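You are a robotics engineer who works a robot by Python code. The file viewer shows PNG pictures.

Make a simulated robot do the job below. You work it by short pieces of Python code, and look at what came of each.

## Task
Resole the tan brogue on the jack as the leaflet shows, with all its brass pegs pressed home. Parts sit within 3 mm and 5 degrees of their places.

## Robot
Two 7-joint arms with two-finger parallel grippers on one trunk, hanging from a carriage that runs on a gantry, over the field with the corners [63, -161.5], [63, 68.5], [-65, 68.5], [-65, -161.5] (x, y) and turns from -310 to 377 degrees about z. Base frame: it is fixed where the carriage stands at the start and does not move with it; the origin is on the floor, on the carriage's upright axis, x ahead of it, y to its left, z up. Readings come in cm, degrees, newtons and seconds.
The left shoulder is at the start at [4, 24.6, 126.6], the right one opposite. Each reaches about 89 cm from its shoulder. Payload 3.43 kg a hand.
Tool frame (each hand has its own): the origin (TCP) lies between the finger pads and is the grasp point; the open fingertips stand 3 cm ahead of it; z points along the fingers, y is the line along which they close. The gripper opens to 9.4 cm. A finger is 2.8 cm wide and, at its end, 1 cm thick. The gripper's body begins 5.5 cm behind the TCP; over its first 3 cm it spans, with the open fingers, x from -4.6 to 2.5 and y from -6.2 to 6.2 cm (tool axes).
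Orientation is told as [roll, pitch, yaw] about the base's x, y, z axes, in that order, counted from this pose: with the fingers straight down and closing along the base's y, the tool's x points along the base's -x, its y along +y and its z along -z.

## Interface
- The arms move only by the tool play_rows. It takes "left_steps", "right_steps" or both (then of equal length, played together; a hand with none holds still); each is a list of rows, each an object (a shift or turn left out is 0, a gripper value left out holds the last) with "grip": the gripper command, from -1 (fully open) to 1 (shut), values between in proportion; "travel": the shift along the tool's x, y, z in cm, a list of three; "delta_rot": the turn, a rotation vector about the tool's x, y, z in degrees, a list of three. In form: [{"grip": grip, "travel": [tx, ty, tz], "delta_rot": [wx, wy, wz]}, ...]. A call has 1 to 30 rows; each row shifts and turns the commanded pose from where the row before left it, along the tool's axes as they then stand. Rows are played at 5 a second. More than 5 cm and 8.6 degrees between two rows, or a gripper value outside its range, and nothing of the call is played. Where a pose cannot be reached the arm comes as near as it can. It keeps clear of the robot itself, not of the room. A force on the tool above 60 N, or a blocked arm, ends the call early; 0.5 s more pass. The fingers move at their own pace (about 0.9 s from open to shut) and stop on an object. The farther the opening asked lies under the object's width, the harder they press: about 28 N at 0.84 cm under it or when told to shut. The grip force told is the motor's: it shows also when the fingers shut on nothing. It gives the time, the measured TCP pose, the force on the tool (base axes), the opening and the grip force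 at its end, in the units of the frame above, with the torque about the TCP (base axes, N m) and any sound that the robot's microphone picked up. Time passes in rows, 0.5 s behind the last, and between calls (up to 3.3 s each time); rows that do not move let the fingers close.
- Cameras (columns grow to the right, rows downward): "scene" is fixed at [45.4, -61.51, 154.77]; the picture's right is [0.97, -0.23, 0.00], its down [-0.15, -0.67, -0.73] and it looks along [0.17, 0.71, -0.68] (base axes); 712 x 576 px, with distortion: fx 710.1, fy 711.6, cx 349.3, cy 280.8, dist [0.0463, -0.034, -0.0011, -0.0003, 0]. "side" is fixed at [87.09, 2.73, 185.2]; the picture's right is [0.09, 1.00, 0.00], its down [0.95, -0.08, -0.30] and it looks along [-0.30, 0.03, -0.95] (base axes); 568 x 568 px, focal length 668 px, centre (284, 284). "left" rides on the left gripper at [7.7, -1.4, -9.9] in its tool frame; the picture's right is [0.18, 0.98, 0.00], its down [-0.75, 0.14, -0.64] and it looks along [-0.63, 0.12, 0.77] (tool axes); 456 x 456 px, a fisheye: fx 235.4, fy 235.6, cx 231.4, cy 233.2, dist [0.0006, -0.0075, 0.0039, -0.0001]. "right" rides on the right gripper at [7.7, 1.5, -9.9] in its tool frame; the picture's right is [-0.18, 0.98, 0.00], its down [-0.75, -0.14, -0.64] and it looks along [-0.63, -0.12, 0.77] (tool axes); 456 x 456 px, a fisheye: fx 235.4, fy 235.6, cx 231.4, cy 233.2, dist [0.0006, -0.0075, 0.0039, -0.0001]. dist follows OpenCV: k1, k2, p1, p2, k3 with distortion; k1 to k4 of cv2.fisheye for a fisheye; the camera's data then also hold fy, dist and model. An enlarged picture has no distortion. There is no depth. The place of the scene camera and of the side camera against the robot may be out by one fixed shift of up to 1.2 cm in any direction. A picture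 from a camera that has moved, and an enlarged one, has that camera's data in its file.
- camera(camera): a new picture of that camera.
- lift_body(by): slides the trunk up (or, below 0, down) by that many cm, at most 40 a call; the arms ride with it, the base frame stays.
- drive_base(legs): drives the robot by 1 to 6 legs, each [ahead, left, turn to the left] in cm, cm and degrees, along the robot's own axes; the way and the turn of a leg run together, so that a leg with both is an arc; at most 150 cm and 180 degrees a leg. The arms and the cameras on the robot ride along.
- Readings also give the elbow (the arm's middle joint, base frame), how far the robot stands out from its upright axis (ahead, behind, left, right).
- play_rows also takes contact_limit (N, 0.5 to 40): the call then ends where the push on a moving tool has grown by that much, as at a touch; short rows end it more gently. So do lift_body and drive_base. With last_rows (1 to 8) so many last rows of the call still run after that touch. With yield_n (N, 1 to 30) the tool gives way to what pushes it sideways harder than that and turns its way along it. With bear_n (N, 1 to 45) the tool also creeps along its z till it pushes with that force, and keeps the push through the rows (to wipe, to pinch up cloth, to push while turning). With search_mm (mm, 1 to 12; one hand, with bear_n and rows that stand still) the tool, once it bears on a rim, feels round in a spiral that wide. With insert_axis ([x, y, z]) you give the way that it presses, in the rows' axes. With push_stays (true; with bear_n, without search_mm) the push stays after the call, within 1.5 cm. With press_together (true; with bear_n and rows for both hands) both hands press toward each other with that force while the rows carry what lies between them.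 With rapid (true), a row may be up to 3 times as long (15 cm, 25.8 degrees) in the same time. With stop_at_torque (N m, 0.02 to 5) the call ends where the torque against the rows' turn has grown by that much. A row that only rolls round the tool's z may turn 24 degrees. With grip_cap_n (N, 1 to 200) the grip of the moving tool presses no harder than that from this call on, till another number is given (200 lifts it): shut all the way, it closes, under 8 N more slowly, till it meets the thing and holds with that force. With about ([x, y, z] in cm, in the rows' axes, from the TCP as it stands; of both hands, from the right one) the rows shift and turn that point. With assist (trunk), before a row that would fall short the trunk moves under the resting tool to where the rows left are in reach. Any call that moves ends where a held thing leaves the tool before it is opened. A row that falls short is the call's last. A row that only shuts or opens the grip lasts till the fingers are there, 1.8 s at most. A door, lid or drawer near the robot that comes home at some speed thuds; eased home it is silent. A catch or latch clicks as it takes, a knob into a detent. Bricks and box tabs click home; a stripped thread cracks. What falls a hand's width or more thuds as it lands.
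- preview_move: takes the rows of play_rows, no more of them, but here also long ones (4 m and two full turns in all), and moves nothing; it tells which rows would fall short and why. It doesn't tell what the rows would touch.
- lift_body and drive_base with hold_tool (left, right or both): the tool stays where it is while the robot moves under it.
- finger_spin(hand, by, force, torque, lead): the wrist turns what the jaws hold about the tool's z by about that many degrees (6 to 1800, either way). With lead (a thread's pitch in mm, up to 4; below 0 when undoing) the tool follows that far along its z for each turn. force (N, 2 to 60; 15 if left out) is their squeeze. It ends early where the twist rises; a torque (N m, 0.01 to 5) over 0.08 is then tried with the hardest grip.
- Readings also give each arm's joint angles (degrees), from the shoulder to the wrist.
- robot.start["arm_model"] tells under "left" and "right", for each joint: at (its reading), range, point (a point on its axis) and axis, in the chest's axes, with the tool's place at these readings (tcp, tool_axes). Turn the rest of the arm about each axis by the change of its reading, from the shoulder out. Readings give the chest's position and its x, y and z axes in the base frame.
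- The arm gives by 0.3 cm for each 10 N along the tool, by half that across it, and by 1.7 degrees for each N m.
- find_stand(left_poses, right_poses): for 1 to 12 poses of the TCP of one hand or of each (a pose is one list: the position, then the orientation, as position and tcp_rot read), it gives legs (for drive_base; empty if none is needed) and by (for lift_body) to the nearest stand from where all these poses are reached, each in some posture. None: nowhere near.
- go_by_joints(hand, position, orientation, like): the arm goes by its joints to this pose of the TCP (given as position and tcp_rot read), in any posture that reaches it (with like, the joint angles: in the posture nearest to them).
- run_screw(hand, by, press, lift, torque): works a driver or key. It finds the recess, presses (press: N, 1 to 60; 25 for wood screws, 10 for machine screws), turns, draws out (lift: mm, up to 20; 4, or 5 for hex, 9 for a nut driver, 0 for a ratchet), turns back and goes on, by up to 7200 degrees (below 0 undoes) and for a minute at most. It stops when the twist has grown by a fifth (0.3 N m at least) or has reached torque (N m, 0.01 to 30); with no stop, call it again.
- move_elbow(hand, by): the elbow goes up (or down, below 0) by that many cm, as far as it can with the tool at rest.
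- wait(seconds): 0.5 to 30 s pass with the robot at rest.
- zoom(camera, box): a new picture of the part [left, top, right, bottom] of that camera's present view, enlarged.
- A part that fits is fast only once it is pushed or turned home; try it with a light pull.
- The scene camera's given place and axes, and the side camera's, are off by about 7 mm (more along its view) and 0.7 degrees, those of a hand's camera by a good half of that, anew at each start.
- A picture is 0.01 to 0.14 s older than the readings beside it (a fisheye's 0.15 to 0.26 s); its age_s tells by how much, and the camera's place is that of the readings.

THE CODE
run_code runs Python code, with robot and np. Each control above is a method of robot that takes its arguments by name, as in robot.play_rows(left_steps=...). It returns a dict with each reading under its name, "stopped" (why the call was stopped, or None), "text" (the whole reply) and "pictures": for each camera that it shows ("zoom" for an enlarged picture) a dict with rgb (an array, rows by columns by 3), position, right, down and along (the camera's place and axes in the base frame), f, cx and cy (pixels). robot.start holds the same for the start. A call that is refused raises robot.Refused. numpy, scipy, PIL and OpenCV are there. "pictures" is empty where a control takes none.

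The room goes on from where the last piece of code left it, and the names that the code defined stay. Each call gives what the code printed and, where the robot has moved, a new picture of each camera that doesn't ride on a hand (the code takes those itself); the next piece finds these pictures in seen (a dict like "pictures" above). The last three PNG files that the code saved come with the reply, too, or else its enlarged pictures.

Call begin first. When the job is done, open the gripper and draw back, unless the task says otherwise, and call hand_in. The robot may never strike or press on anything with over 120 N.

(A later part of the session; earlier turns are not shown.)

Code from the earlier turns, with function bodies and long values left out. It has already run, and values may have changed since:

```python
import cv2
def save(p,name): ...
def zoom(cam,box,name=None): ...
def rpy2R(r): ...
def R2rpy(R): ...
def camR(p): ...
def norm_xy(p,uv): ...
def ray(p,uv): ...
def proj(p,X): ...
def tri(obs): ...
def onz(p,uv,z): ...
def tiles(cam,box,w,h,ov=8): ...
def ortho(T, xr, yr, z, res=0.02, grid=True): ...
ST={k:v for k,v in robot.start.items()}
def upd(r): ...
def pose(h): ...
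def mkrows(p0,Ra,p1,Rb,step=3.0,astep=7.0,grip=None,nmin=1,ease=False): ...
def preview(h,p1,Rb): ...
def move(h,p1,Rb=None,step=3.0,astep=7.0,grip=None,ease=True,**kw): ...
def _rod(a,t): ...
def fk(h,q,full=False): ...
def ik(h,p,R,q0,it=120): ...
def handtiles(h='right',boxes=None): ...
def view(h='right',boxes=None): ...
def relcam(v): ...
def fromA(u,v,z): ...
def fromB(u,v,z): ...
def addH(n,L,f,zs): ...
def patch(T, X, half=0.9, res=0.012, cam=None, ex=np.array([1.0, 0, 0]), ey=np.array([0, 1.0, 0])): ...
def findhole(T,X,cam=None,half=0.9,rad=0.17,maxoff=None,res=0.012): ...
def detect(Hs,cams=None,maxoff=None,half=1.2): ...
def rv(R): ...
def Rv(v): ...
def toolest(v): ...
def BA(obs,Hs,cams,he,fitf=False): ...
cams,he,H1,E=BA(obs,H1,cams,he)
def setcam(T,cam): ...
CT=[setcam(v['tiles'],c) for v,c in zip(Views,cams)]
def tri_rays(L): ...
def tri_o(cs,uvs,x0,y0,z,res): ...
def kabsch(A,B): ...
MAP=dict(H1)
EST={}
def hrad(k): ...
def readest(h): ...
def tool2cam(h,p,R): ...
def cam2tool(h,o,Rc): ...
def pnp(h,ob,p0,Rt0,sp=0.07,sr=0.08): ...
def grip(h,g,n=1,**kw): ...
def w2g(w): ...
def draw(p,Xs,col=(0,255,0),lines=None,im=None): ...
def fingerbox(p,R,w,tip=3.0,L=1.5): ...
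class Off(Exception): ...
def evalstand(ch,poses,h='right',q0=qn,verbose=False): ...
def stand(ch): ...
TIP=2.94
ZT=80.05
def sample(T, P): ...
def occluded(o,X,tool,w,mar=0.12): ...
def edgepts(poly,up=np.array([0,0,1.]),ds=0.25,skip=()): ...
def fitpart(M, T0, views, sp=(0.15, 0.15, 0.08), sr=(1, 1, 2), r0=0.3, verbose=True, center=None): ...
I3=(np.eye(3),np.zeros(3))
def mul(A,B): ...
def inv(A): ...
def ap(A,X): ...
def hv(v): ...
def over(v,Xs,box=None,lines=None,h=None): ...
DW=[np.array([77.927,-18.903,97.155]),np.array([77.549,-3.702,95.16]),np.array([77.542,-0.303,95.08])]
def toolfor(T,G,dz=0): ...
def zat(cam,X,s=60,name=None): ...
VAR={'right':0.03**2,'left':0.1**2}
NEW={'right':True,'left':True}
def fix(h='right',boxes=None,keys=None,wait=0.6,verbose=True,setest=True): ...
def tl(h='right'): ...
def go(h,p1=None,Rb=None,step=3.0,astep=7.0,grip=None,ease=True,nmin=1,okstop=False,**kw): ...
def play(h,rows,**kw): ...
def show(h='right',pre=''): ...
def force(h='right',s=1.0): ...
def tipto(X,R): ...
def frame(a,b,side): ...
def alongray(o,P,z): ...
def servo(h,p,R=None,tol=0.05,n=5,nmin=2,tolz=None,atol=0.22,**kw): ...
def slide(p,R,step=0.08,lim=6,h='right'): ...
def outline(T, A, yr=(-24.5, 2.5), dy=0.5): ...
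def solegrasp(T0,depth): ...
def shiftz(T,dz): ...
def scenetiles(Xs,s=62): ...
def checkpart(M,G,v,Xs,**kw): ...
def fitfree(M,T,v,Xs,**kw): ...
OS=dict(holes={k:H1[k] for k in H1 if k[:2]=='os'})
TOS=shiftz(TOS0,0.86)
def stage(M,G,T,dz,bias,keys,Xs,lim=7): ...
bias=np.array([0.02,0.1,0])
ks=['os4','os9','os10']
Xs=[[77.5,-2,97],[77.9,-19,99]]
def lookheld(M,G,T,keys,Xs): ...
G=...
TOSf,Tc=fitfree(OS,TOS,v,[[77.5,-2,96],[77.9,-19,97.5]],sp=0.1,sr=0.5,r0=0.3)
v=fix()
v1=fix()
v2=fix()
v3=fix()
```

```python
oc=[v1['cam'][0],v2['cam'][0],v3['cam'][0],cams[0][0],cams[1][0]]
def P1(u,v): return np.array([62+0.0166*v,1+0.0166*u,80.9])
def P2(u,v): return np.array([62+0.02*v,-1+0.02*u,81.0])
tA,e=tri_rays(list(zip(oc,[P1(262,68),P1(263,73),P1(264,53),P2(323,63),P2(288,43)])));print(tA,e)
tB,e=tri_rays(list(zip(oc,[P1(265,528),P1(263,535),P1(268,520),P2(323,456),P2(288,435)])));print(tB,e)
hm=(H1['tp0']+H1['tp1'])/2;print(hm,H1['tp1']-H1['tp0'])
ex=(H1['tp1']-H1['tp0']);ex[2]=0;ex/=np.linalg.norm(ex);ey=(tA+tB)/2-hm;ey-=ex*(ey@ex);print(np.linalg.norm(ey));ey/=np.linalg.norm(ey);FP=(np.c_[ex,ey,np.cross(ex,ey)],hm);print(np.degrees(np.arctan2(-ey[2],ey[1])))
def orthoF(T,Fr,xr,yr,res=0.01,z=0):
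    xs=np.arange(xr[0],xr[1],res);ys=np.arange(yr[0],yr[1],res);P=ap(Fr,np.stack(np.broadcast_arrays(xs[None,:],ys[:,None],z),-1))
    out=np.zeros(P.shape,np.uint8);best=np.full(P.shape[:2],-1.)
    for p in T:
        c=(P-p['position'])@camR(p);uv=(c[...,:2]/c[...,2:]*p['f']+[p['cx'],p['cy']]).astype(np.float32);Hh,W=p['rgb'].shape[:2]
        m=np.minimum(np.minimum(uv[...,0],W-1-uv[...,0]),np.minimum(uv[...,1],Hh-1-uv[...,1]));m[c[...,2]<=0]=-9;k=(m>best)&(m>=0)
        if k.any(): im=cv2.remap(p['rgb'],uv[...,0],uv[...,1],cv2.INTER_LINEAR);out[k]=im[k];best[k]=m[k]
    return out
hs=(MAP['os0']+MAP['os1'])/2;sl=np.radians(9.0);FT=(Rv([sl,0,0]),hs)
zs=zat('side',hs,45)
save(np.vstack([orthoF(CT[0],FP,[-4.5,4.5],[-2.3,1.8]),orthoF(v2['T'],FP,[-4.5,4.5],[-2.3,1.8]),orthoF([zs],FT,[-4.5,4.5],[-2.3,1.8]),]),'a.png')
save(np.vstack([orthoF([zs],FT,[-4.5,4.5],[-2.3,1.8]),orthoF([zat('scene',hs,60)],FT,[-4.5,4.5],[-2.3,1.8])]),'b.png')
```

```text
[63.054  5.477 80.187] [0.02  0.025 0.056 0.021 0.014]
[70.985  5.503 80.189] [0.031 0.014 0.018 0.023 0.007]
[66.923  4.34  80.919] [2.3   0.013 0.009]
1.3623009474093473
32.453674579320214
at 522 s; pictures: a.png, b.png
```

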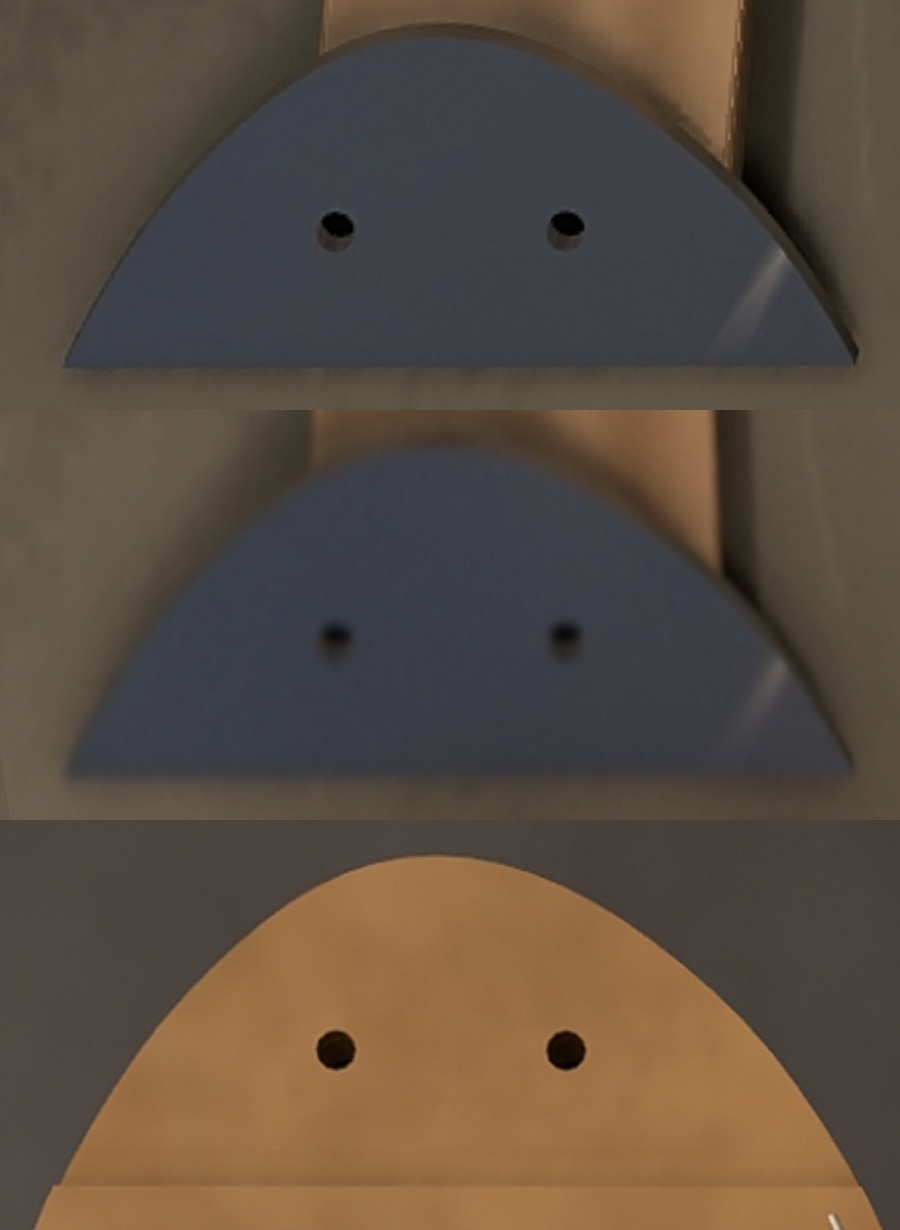

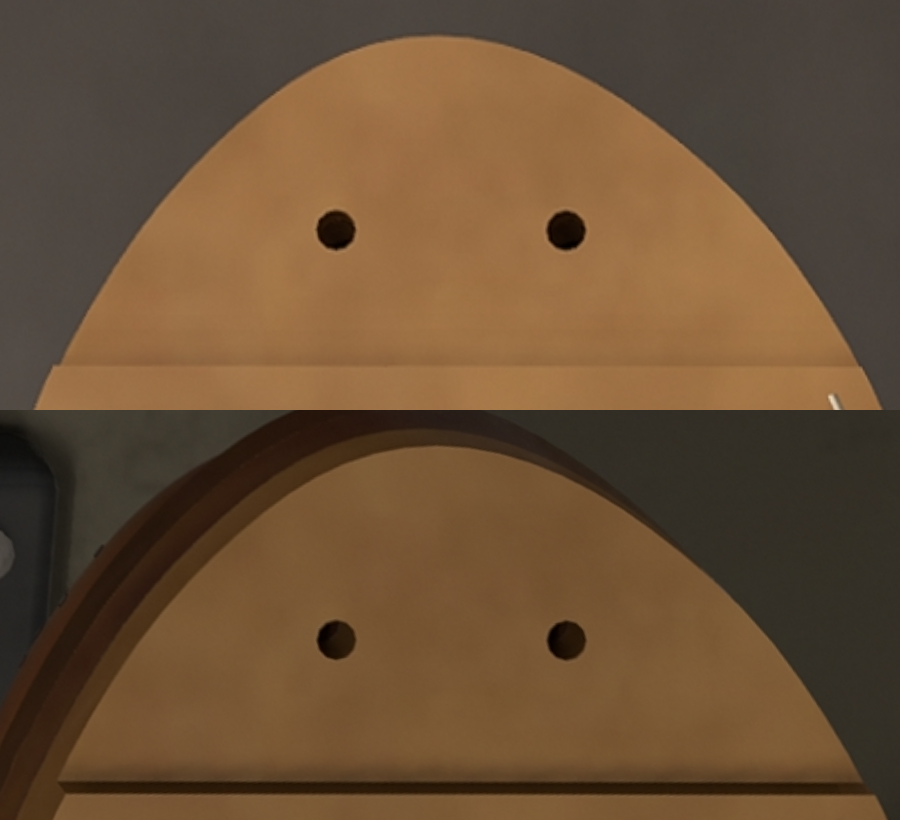

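```python
def xf(T,A):
    return [setcam([p],(ap(A,p['position']),A[0]@camR(p)))[0] for p in T]
def fitlocal(M,T,views,**kw):
    A=inv(T);vs=[(xf(t,A),None if tool is None else (ap(A,tool[0]),A[0]@tool[1]),w) for t,tool,w in views]
    return mul(T,fitpart(M,I3,vs,**kw))
px=[(64,367),(100,298),(150,222),(200,163),(250,114),(300,76),(350,52),(400,40),(440,37),(480,40),(520,50),(570,70),(620,100),(670,136),(720,178),(770,232),(820,300),(856,366)]
tpp=np.array([[u/100-4.5,w/100-2.3,0] for u,w in px])
TP=dict(holes={'xp0':np.array([-1.15,0,0]),'xp1':np.array([1.15,0,0])},E=edgepts(tpp,ds=0.25),c=np.zeros(3))
Tq=fitlocal(TP,FP,[(CT[0],None,0),(v1['T'],(v1['tp'],v1['tR']),9),(v2['T'],(v2['tp'],v2['tR']),9),(v3['T'],(v3['tp'],v3['tR']),9)],r0=0.15)
for k in('tp0','tp1'): MAP.pop(k,None)
cm=(tA+tB)/2;Rg=rpy2R([0,0,-90+0.25]);pg=np.array([cm[0],cm[1]+0.45,ZT+TIP])
TTP=shiftz(FT,0.2)
G=mul(inv((Rg,pg)),FP);p,Rr=toolfor(TTP,G);print(p,R2rpy(Rr))
qq=list(ST['right_joint angles']);qq[6]=-130
for ch in (ST['chest position'],[27,15,134],[27,5,134],[27,0,128],[33,5,128],[35,15,128]):
    print(ch,evalstand(ch,[(pg,Rg),(pg+[0,0,20],Rg),(p,Rr),(p+[0,0,5],Rr)],q0=qq))
evalstand([27,5,134],[(pg,Rg),(pg+[0,0,20],Rg),(p,Rr),(p+[0,0,5],Rr)],q0=qq,verbose=True)
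```

```text
part d [ 0.004 -0.002 -0.009] rot [1.26 0.32 0.03] holes 8 edges 121 res 0.49 sd [0.004 0.01  0.011 0.296 0.248 0.194]
[ 77.956 -23.674 100.065] [ -0.064  41.453 -90.096]
[26.86, 32.71, 134.54] [28. 16. -1. -5.]
[27, 15, 134] [24. 23. 17. 17.]
[27, 5, 134] [22. 24. 25. 23.]
[27, 0, 128] [19. 20. 26. 25.]
[33, 5, 128] [22. 26. 13. 12.]
[35, 15, 128] [22. 11.  7.  6.]
   [67.02  5.94 82.99] [  0.   0. -90.] [  74.    3. -115.   81.  -62.  -12. -102.] 0.0 22
   [ 67.02   5.94 102.99] [  0.   0. -90.] [ 108.    4. -118.  105.  -60.   11.  -81.] 0.0 24
   [ 77.956 -23.674 100.065] [ -0.  41. -90.] [  87.   60. -108.   87.  -46.   35. -145.] 0.0 25
   [ 77.956 -23.674 105.065] [ -0.  41. -90.] [  93.   62. -108.   91.  -51.   36. -143.] 0.0 23
at 522 s; pictures: none, as the robot has not moved
```

```python
FP=Tq
go('right',[66,25,108],[0,0,110]);go('right',[64,28,108],[0,0,200]);stand([27,5,134]);VAR['right']=0.1**2;NEW['right']=True
grip('right',w2g(8.7))
go('right',[65,8,104],Rg);go('right',pg+[-1.0,1,8],Rg);go('right',pg+[0,0,4],Rg);v=fix();print(ST['right_joint angles'])
v=servo('right',pg+[0,0,1.0],Rg,tol=0.08,nmin=3,n=4,tolz=0.1)
Tp=fitlocal(TP,FP,[hv(v)])
X,Ln=fingerbox(pg,Rg,8.7,TIP,0.3)
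save(over(v,np.r_[X,ap(FP,tpp)],box=[140,80,330,270]),'a.png')
```

```text
chest [27.43, 5.21, 134.57] [27.66, 4.84, 1.1]
fix [67.232  6.036 87.006] [  0.07    0.103 -89.646] n 16 e 0.42 sd 0.011 vs read [-0.    -0.003  0.014] vs est [0.213 0.096 0.016] [ 0.1  -0.07  0.1 ]
[89.3, -0.1, -128.8, 91.5, -51.2, -1.7, -88.0]
servo 3 at [66.954  5.948 83.975] [  0.09   0.07 -89.62] err [-0.066  0.008 -0.015] [ 0.07 -0.09  0.13] cmd err [-0.017 -0.005 -0.004] n 13
part d [ 0.01  -0.002 -0.025] rot [ 2.83  0.86 -0.07] holes 2 edges 67 res 0.16 sd [0.005 0.004 0.026 1.07  0.668 0.11 ]
at 547 s; pictures: scene, side, a.png
```

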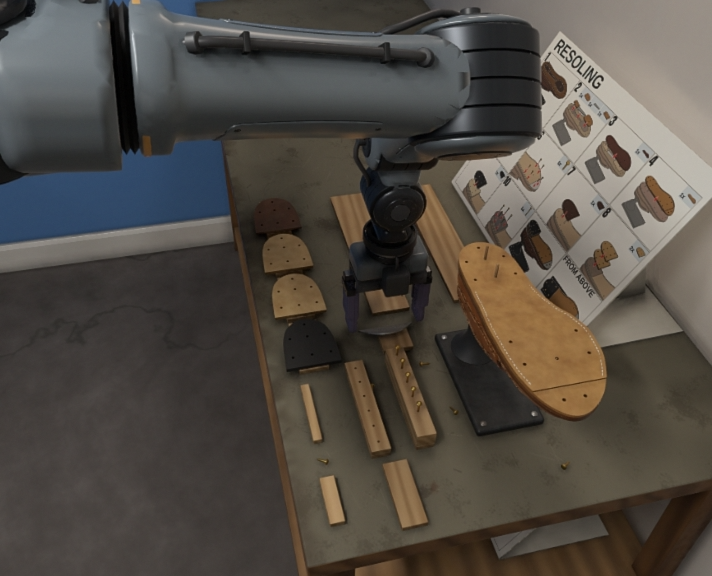

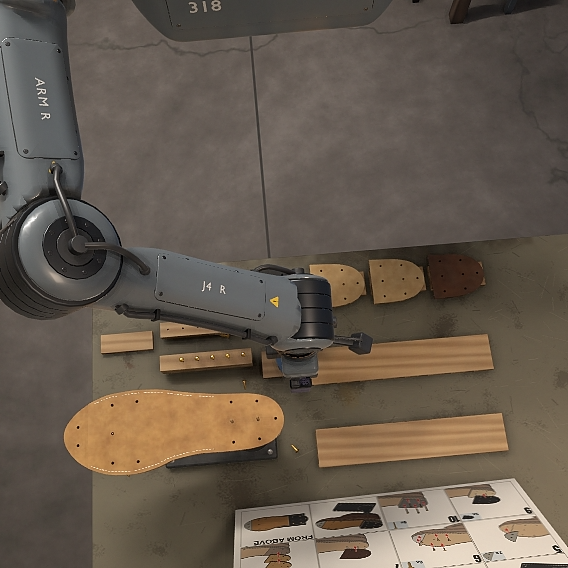

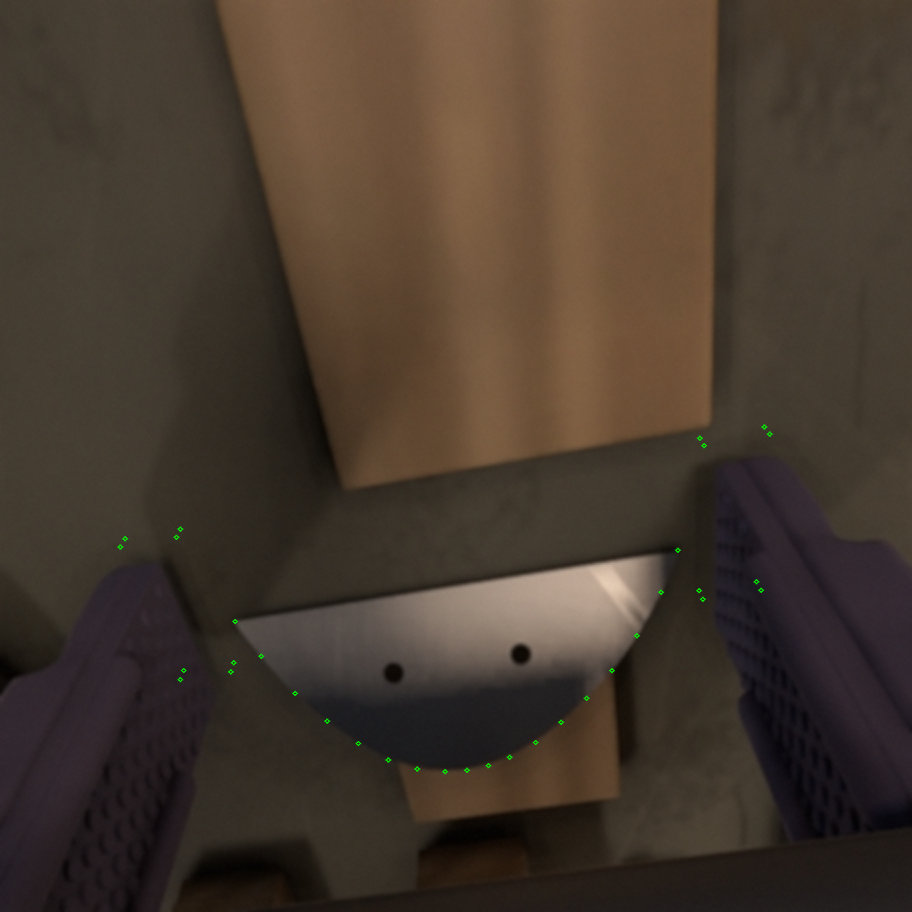

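```python
r,F=slide(pg+[0,0,-0.3],Rg,step=0.06,lim=3)
v=fix(setest=False,wait=0);print(v['tp']-pg)
if F[2]<0.8:
    go('right',EST['right'][0]+[0,0,-0.06],nmin=2);print(force());v=fix(setest=False,wait=0);print(v['tp']-pg)
grip('right',1,grip_cap_n=16);grip('right',1,n=3);show()
v=fix(setest=False);Tp=fitlocal(TP,FP,[hv(v)],sr=(0.5,0.5,2),sp=(0.2,0.2,0.03));G=mul(inv(tl()),Tp)
save(over(v,ap(Tp,tpp),box=[150,110,320,280]),'a.png')
```

```text
STOPPED stopped in row 20 (right hand): the force on the tool changed by as much as was asked; the comm
slide: z left 0.30 F [ 0.  -0.2  0.6] T [0.01 0.02 0.03]
fix [66.986  5.975 83.017] [  0.055   0.057 -89.631] n 12 e 0.33 sd 0.013 vs read [-0.02  -0.062  0.026] vs est [-0.03   0.036  0.025] [ 0.04 -0.03  0.09]
[-0.034  0.035  0.027]
(array([0.5, 0. , 0. ]), array([ 0.03,  0.02, -0.02]))
fix [66.987  5.975 83.016] [  0.052   0.059 -89.625] n 12 e 0.33 sd 0.013 vs read [-0.019 -0.062  0.025] vs est [-0.029  0.036  0.084] [ 0.04 -0.03  0.09]
[-0.033  0.035  0.026]
 r [67.02, 5.97, 82.96] [0.1, 0.1, -90.1] F [0.4, 0.1, 0.1] T [-0.01, -0.01, -0.05] w 7.8 gf 16.5
fix [67.019  6.038 83.019] [  0.07    0.059 -90.051] n 12 e 0.34 sd 0.013 vs read [-0.078 -0.003  0.002] vs est [0.003 0.099 0.087] [ 0.04 -0.05 -0.33]
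part d [0.01  0.023 0.01 ] rot [0.27 0.12 0.18] holes 0 edges 36 res 0.22 sd [0.016 0.01  0.03  0.57  0.508 0.263]
at 557 s; pictures: scene, side, a.png
```

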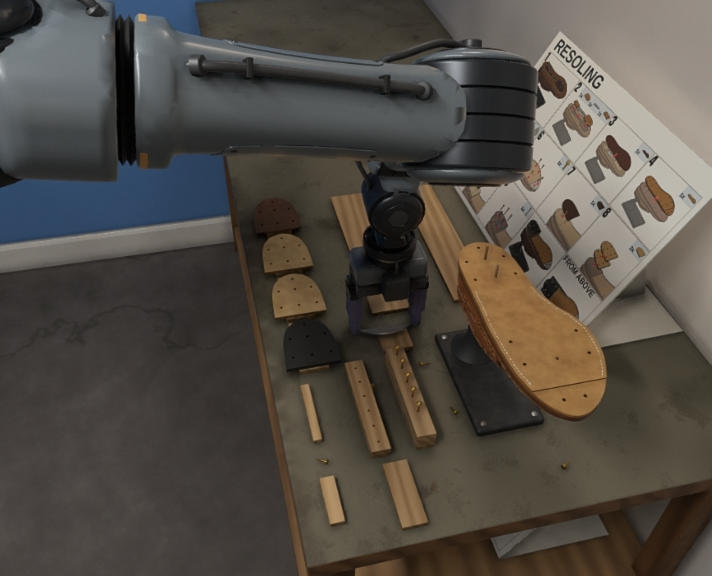

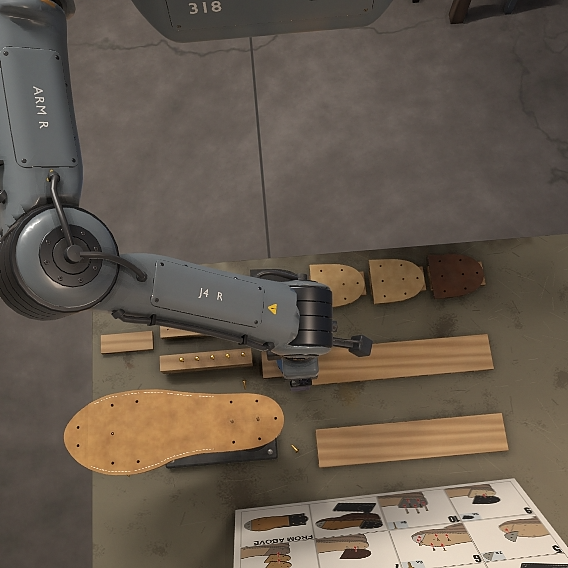

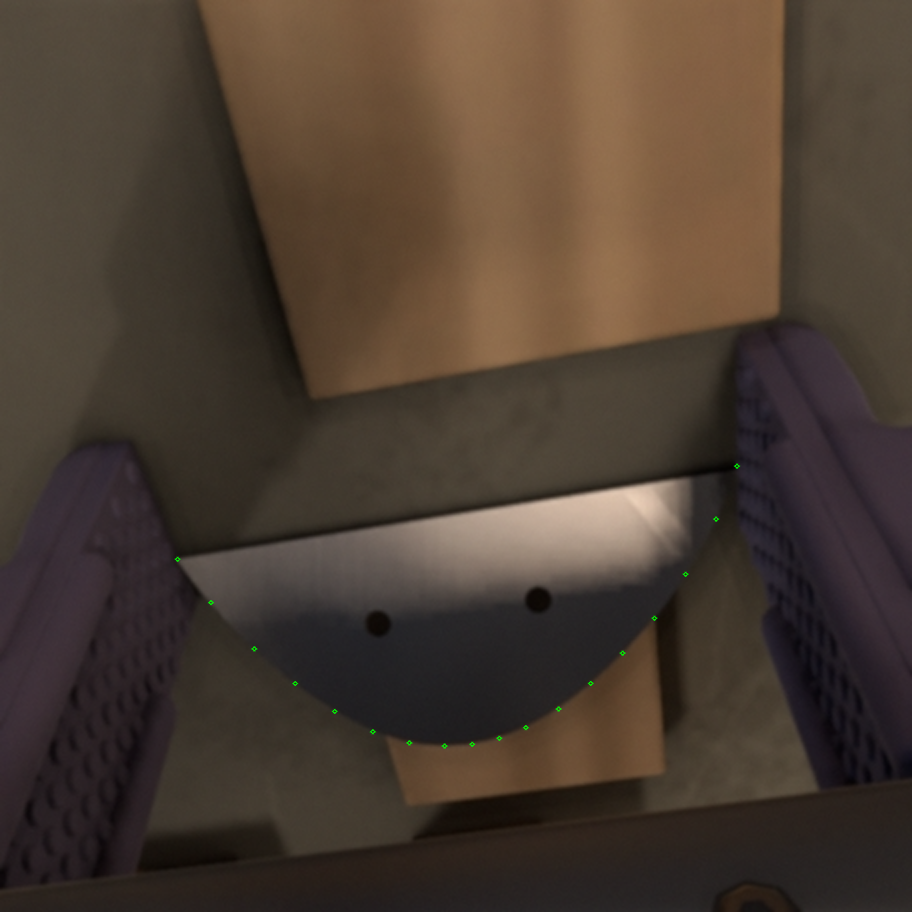

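```python
go('right',EST['right'][0]+[0,0,3],step=0.5);show();v=fix()
Tp=mul(tl(),G);zc=zat('scene',Tp[1],60);zs=zat('side',Tp[1],45)
save(over(v,ap(Tp,tpp),box=[150,110,320,280]),'a.png');save(draw(zc,ap(Tp,tpp)),'b.png')
```

```text
r [66.99, 5.94, 86.09] [0.1, 0.1, -90.1] F [0.2, -0.5, -0.6] T [0.01, 0.0, 0.01] w 7.8 gf 16.2
fix [66.982  6.007 86.083] [  0.043   0.104 -90.082] n 16 e 0.31 sd 0.01 vs read [-0.011  0.02   0.033] vs est [-0.034  0.068  0.151] [ 0.09 -0.02 -0.36]
at 560 s; pictures: scene, side, a.png, b.png
```

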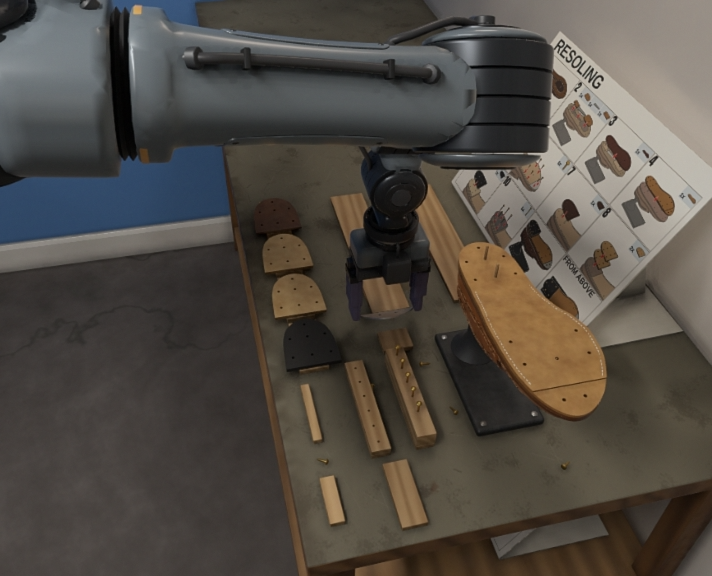

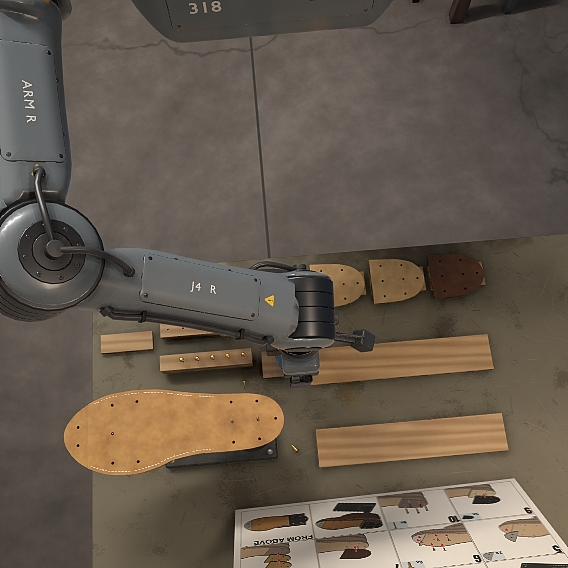

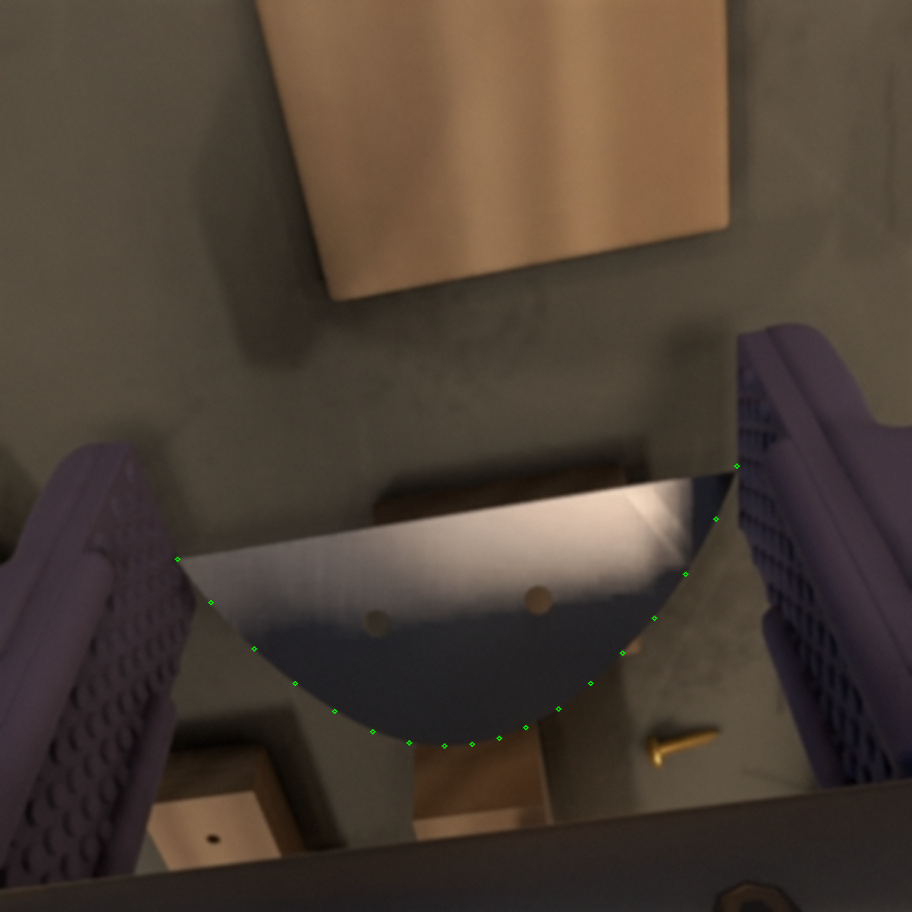

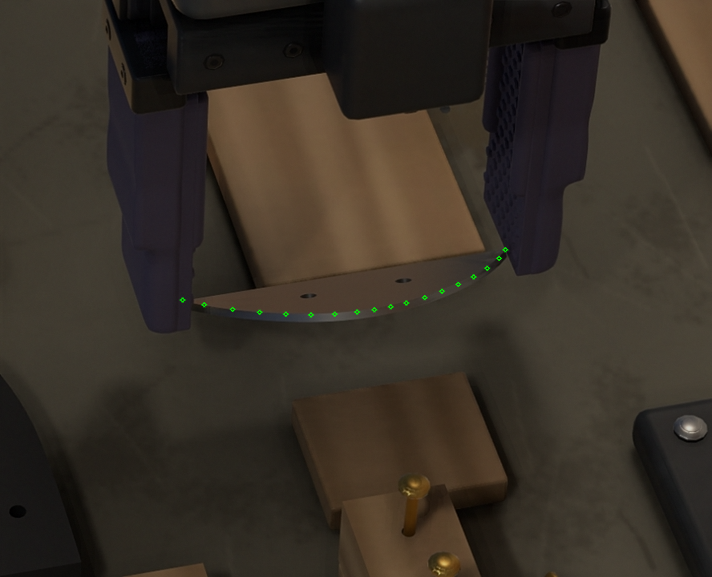

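```python
p,Rr=toolfor(TTP,G);print(p,R2rpy(Rr))
go('right',[65,6,104],step=1.5);go('right',[75,-18,105],Rv(np.radians([20,0,0]))@Rg,step=1.5,astep=3);go('right',p+[0,-0.5,3],Rr,step=1,astep=3);v=fix();print(ST['right_joint angles'])
v=servo('right',p+[0,-0.05,0.8],Rr,tol=0.06,nmin=4,n=6,tolz=0.1)
Tp=mul(tl(),G);zc=zat('scene',Tp[1],60);zs=zat('side',Tp[1],45)
Tp=fitlocal(TP,Tp,[hv(v),([zs],(v['tp'],v['tR']),7.8),([zc],(v['tp'],v['tR']),7.8)],sp=0.05,sr=(2,0.5,0.5),r0=0.15)
save(over(v,ap(Tp,tpp),box=[150,110,320,280]),'a.png');save(draw(zc,ap(Tp,tpp)),'b.png');save(draw(zs,ap(Tp,tpp)),'c.png')
```

```text
[ 77.923 -23.569 100.151] [  0.277  39.989 -90.418]
fix [ 78.032 -23.936 103.259] [  0.591  39.825 -90.027] n 18 e 0.45 sd 0.011 vs read [0.062 0.047 0.022] vs est [0.11  0.133 0.108] [-0.17 -0.24  0.19]
[97.6, 62.6, -118.9, 92.6, -43.4, 35.4, -140.8]
servo 4 at [ 77.938 -23.607 100.877] [  0.54  39.85 -90.06] err [ 0.015  0.012 -0.075] [-0.14 -0.2   0.19] cmd err [ 0.002 -0.003 -0.019] n 17
part d [ 0.    -0.024 -0.061] rot [ 0.47  0.32 -0.25] holes 3 edges 88 res 0.32 sd [0.004 0.004 0.015 0.591 0.343 0.127]
at 580 s; pictures: scene, side, a.png, b.png, c.png
```

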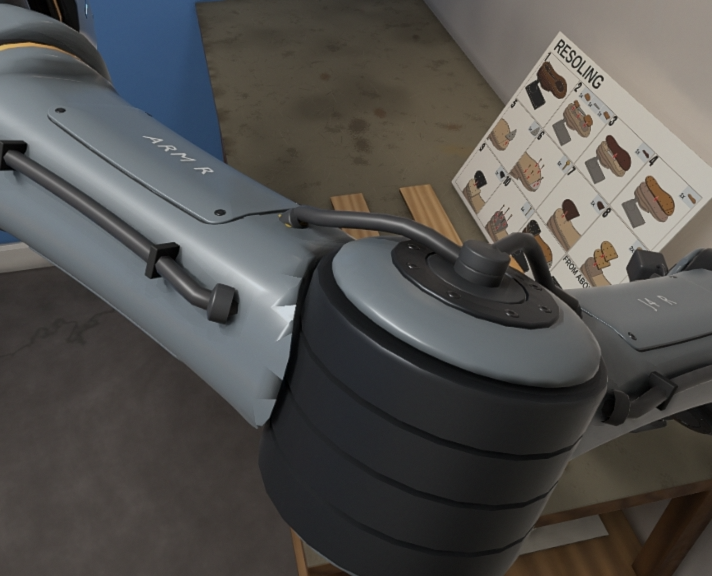

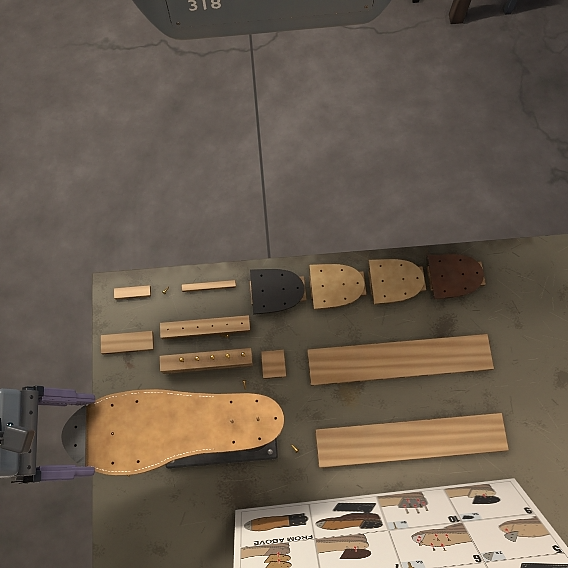

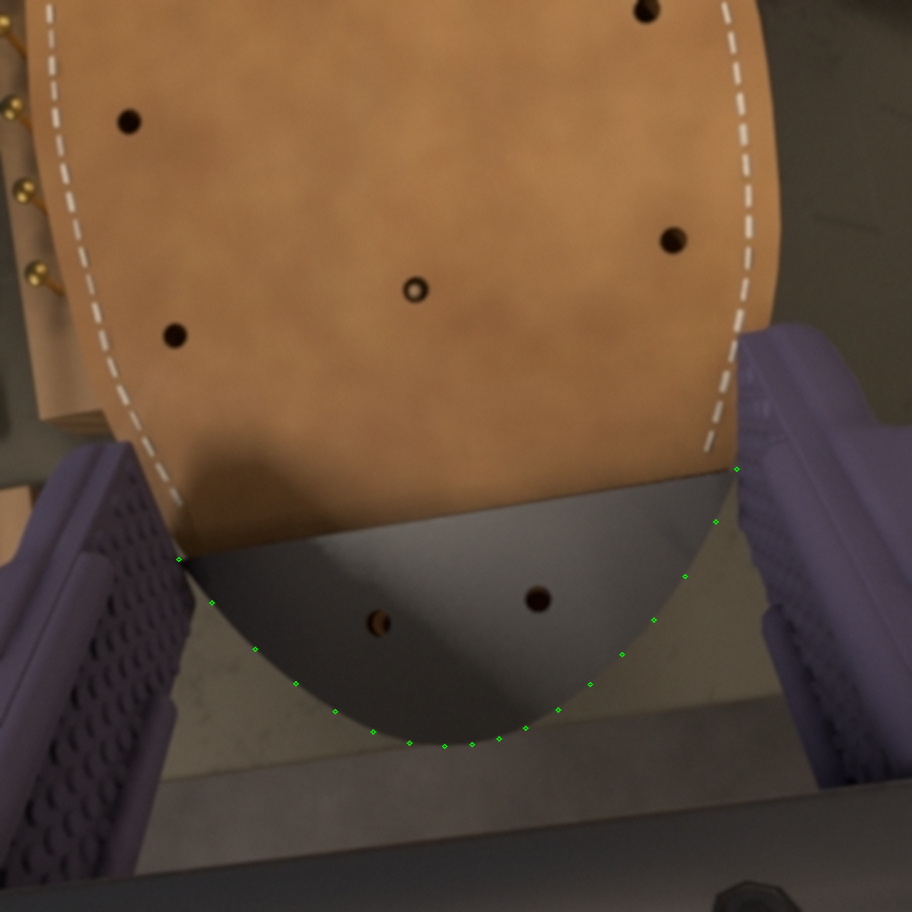

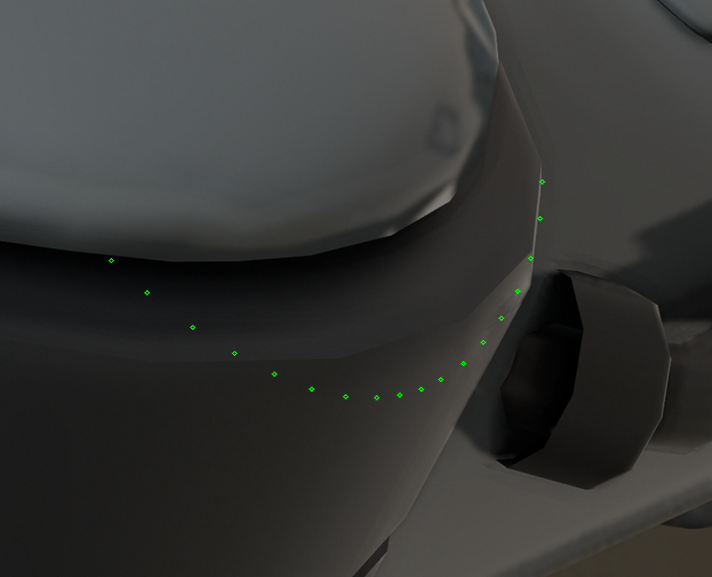

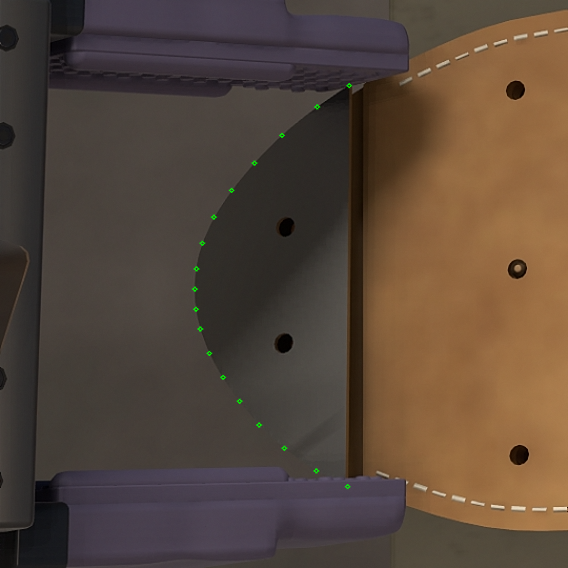

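```python
G=mul(inv(tl()),Tp);p,Rr=toolfor(TTP,G)
def lookplate(G,T=None):
    v=fix(setest=False,wait=0.5,verbose=False,keys=[k for k in MAP if k not in('os0','os1')]);Tp=mul(tl(),G) if T is None else T;zs=zat('side',Tp[1],45)
    Tp=fitlocal(TP,Tp,[hv(v),([zs],(v['tp'],v['tR']),ST['right_grip_width'])],sp=0.08,sr=(2,0.5,1),r0=0.15)
    print('holes',(ap(Tp,list(TP['holes'].values()))-[MAP['os0'],MAP['os1']]).ravel(),np.degrees(rv(Tp[0]@TTP[0].T)).round(2))
    return v,Tp,zs
r,F=slide(p+[0,-0.03,-0.15],EST['right'][1],step=0.05,lim=2.5)
v,Tp,zs=lookplate(G);G=mul(inv(tl()),Tp)
save(over(v,ap(Tp,tpp),box=[150,110,320,280]),'a.png');save(draw(zs,ap(Tp,tpp)),'c.png')
```

```text
STOPPED stopped in row 17 (right hand): the force on the tool changed by as much as was asked; the comm
slide: z left 0.23 F [-0.1 -0.1  0.3] T [ 0.02  0.02 -0.03]
part d [0.019 0.102 0.194] rot [-0.28 -0.58  0.38] holes 4 edges 86 res 0.59 sd [0.005 0.006 0.017 0.664 0.4   0.139]
holes [ 0.052 -0.015  0.48   0.051 -0.009  0.499] [ 0.05 -0.44  0.28]
at 586 s; pictures: scene, side, a.png, c.png
```

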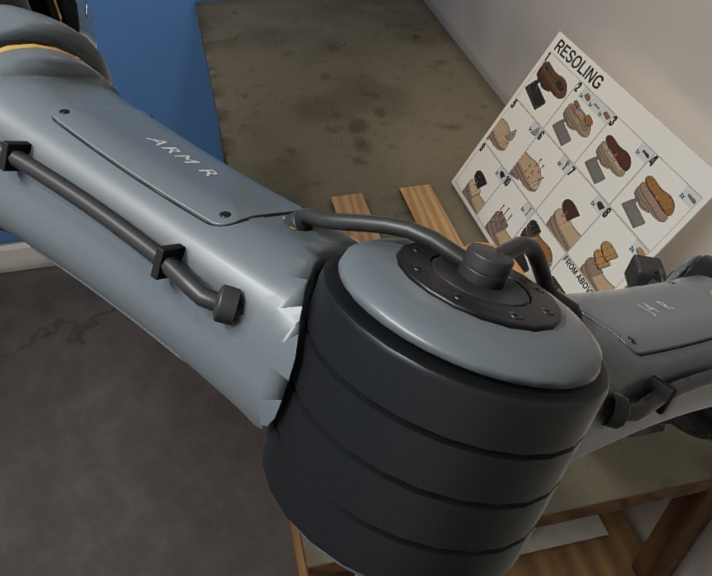

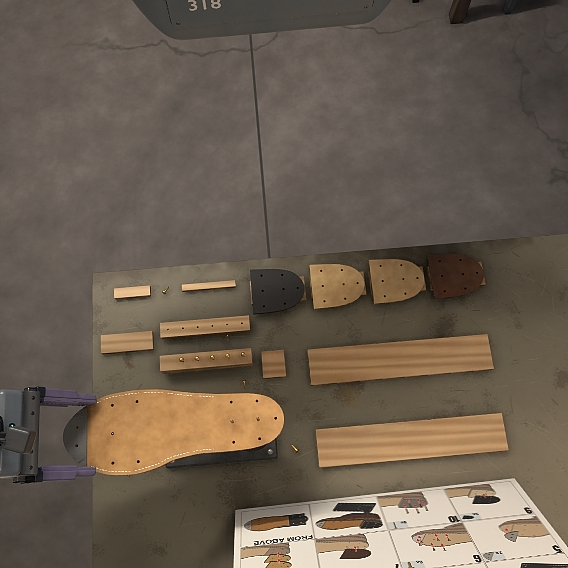

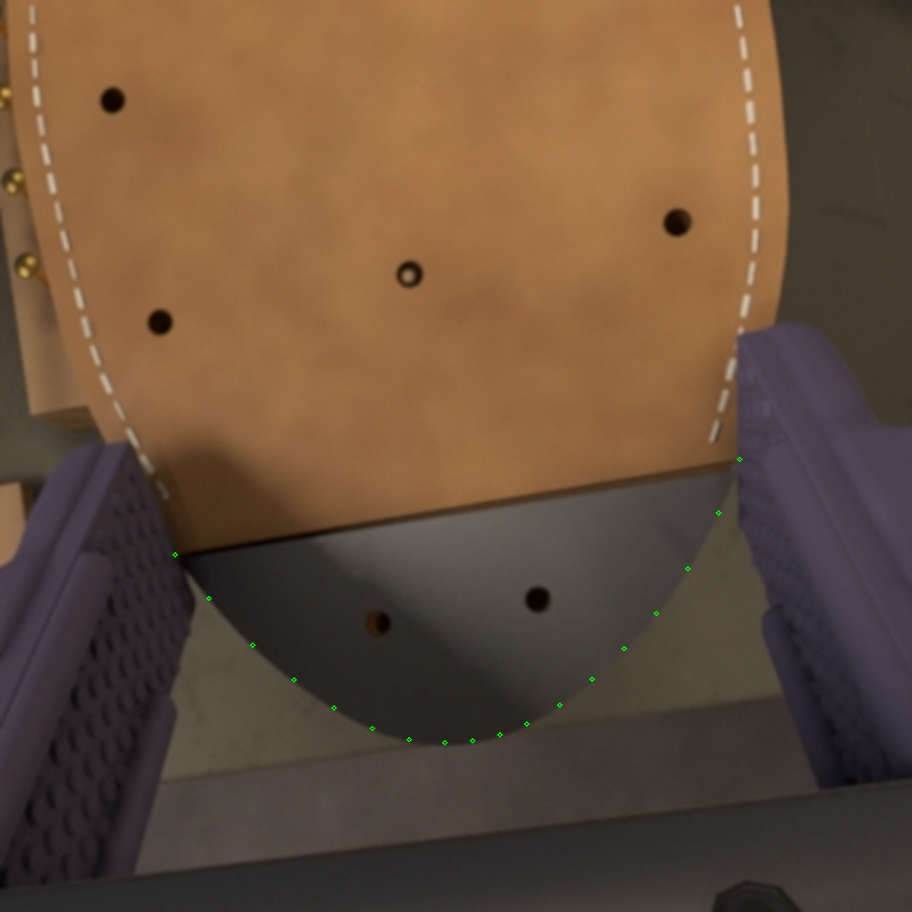

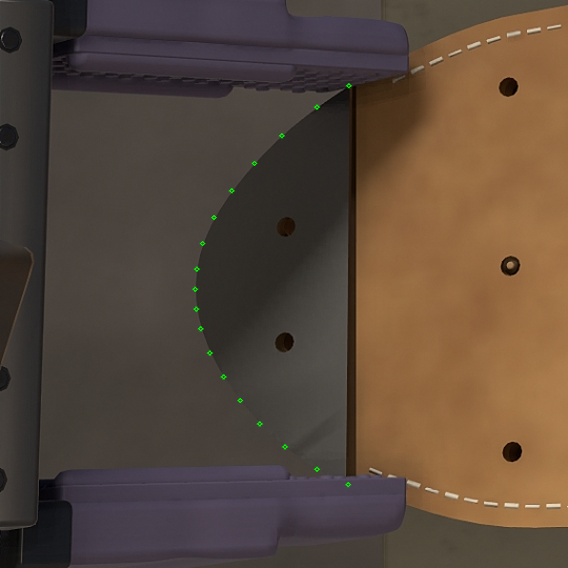

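```python
TPH=dict(holes=TP['holes'],c=np.zeros(3))
def lookplate(G,T=None,sp=0.1):
    v=fix(setest=False,wait=0.5,verbose=False,keys=[k for k in MAP if k not in('os0','os1')]);Tp=mul(tl(),G) if T is None else T;zs=zat('side',Tp[1],45)
    zh=[setcam([zoom('right',b)],v['cam'])[0] for b in [proj_box(v,ap(Tp,list(TP['holes'].values())))]]
    Tp=fitlocal(TPH,Tp,[(zh,None,0),([zs],None,0)],sp=sp,sr=(0.3,0.5,1),r0=0.2)
    print('holes',(ap(Tp,list(TP['holes'].values()))-[MAP['os0'],MAP['os1']]).ravel(),np.degrees(rv(Tp[0]@TTP[0].T)).round(2))
    return v,Tp,zs
def proj_box(v,Xs,smin=38):
    uv=proj(v['F'],Xs);c=(uv.min(0)+uv.max(0))/2;s=max((uv.max(0)-uv.min(0)).max()*0.62,smin);c=np.clip(c,s,456-s);return [c[0]-s,c[1]-s,c[0]+s,c[1]+s]
v,Tp,zs=lookplate(G,sp=0.3);G=mul(inv(tl()),Tp)
save(over(v,np.r_[ap(Tp,list(TP['holes'].values())),[MAP['os0'],MAP['os1']]]),'a.png')
```

```text
part d [-0.028 -0.103 -0.241] rot [-0.   -0.4  -0.34] holes 4 edges 0 res 0.37 sd [0.004 0.006 0.019 0.3   0.558 0.231]
holes [ 0.027 -0.07   0.218  0.026 -0.08   0.25 ] [ 0.06 -0.78 -0.11]
at 586 s; pictures: scene, side, a.png
```

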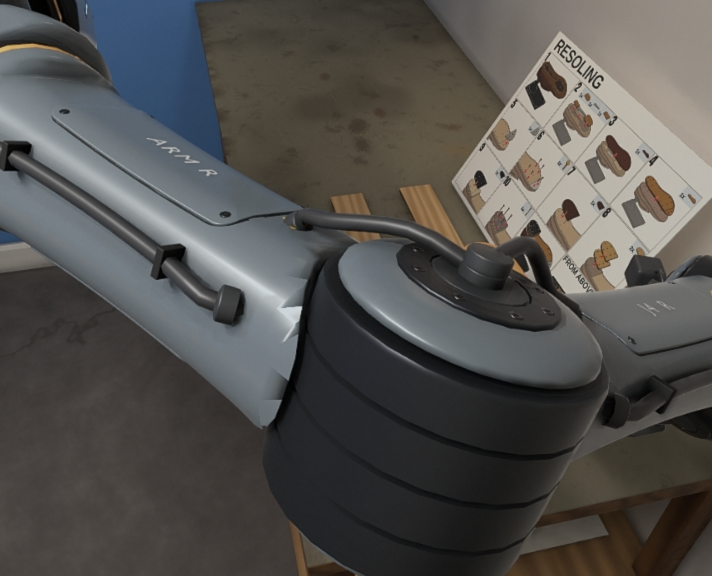

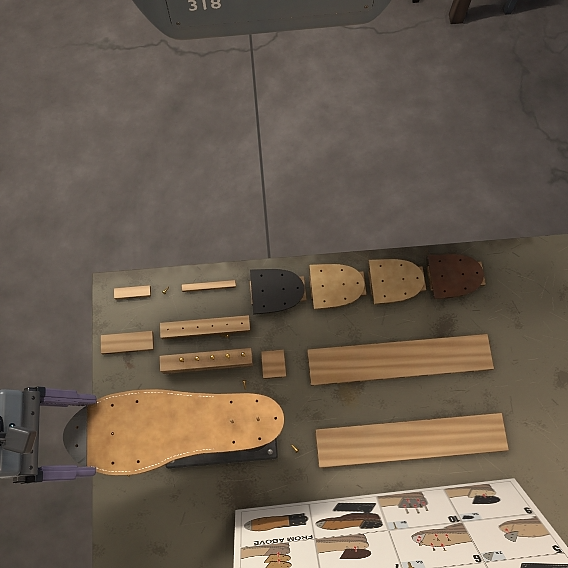

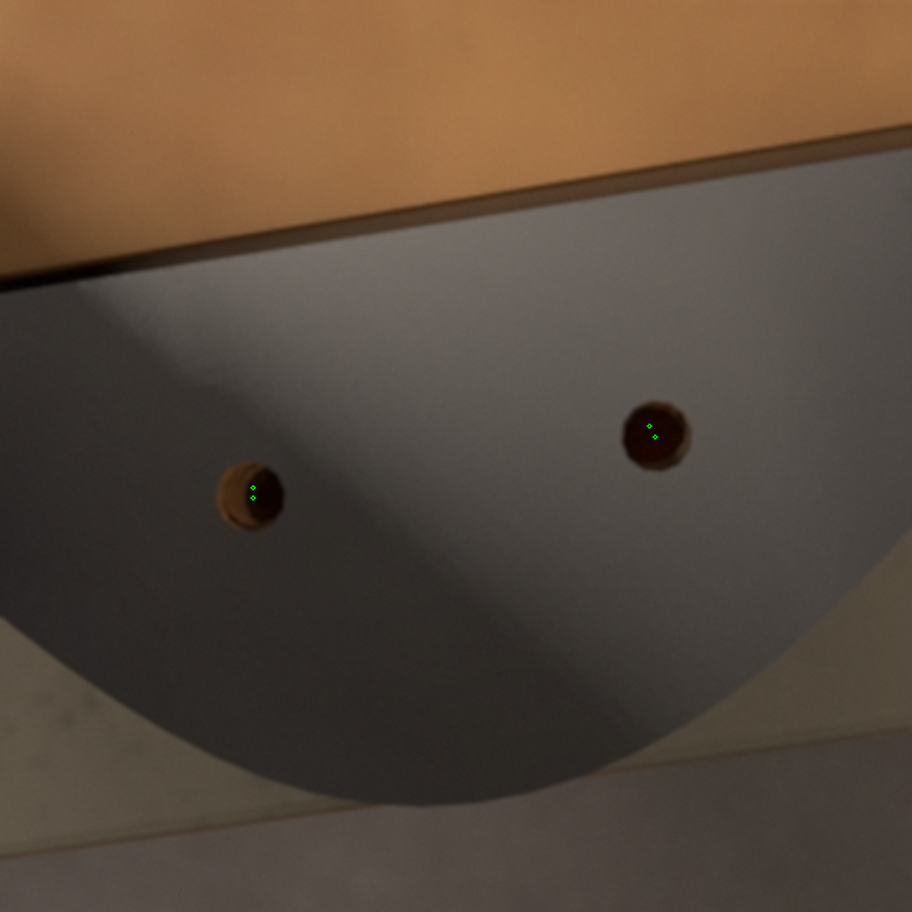

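```python
for i in range(5):
    d=(ap(Tp,list(TP['holes'].values()))-[MAP['os0'],MAP['os1']]).mean(0)
    if np.abs(d[:2]).max()<0.04 and d[2]<0.3: break
    go('right',EST['right'][0]+np.array([-d[0]*0.7,-d[1]*0.8,(0.23-d[2])*0.5]),nmin=3,ease=False,contact_limit=4,okstop=True);print(force(s=0.5)[0])
    v,Tp,zs=lookplate(G)
```

```text
[-1.3 -2.3  2.6]
part d [ 0.    -0.006 -0.036] rot [ 0.   0.  -0.3] holes 3 edges 0 res 0.08 sd [0.004 0.01  0.024 0.3   0.463 0.301]
holes [ 0.033 -0.019  0.196  0.032 -0.037  0.219] [ 0.03 -0.55 -0.31]
at 588 s; pictures: scene, side, 1826_zoom.png, 1827_zoom.png, 1828_zoom.png
```

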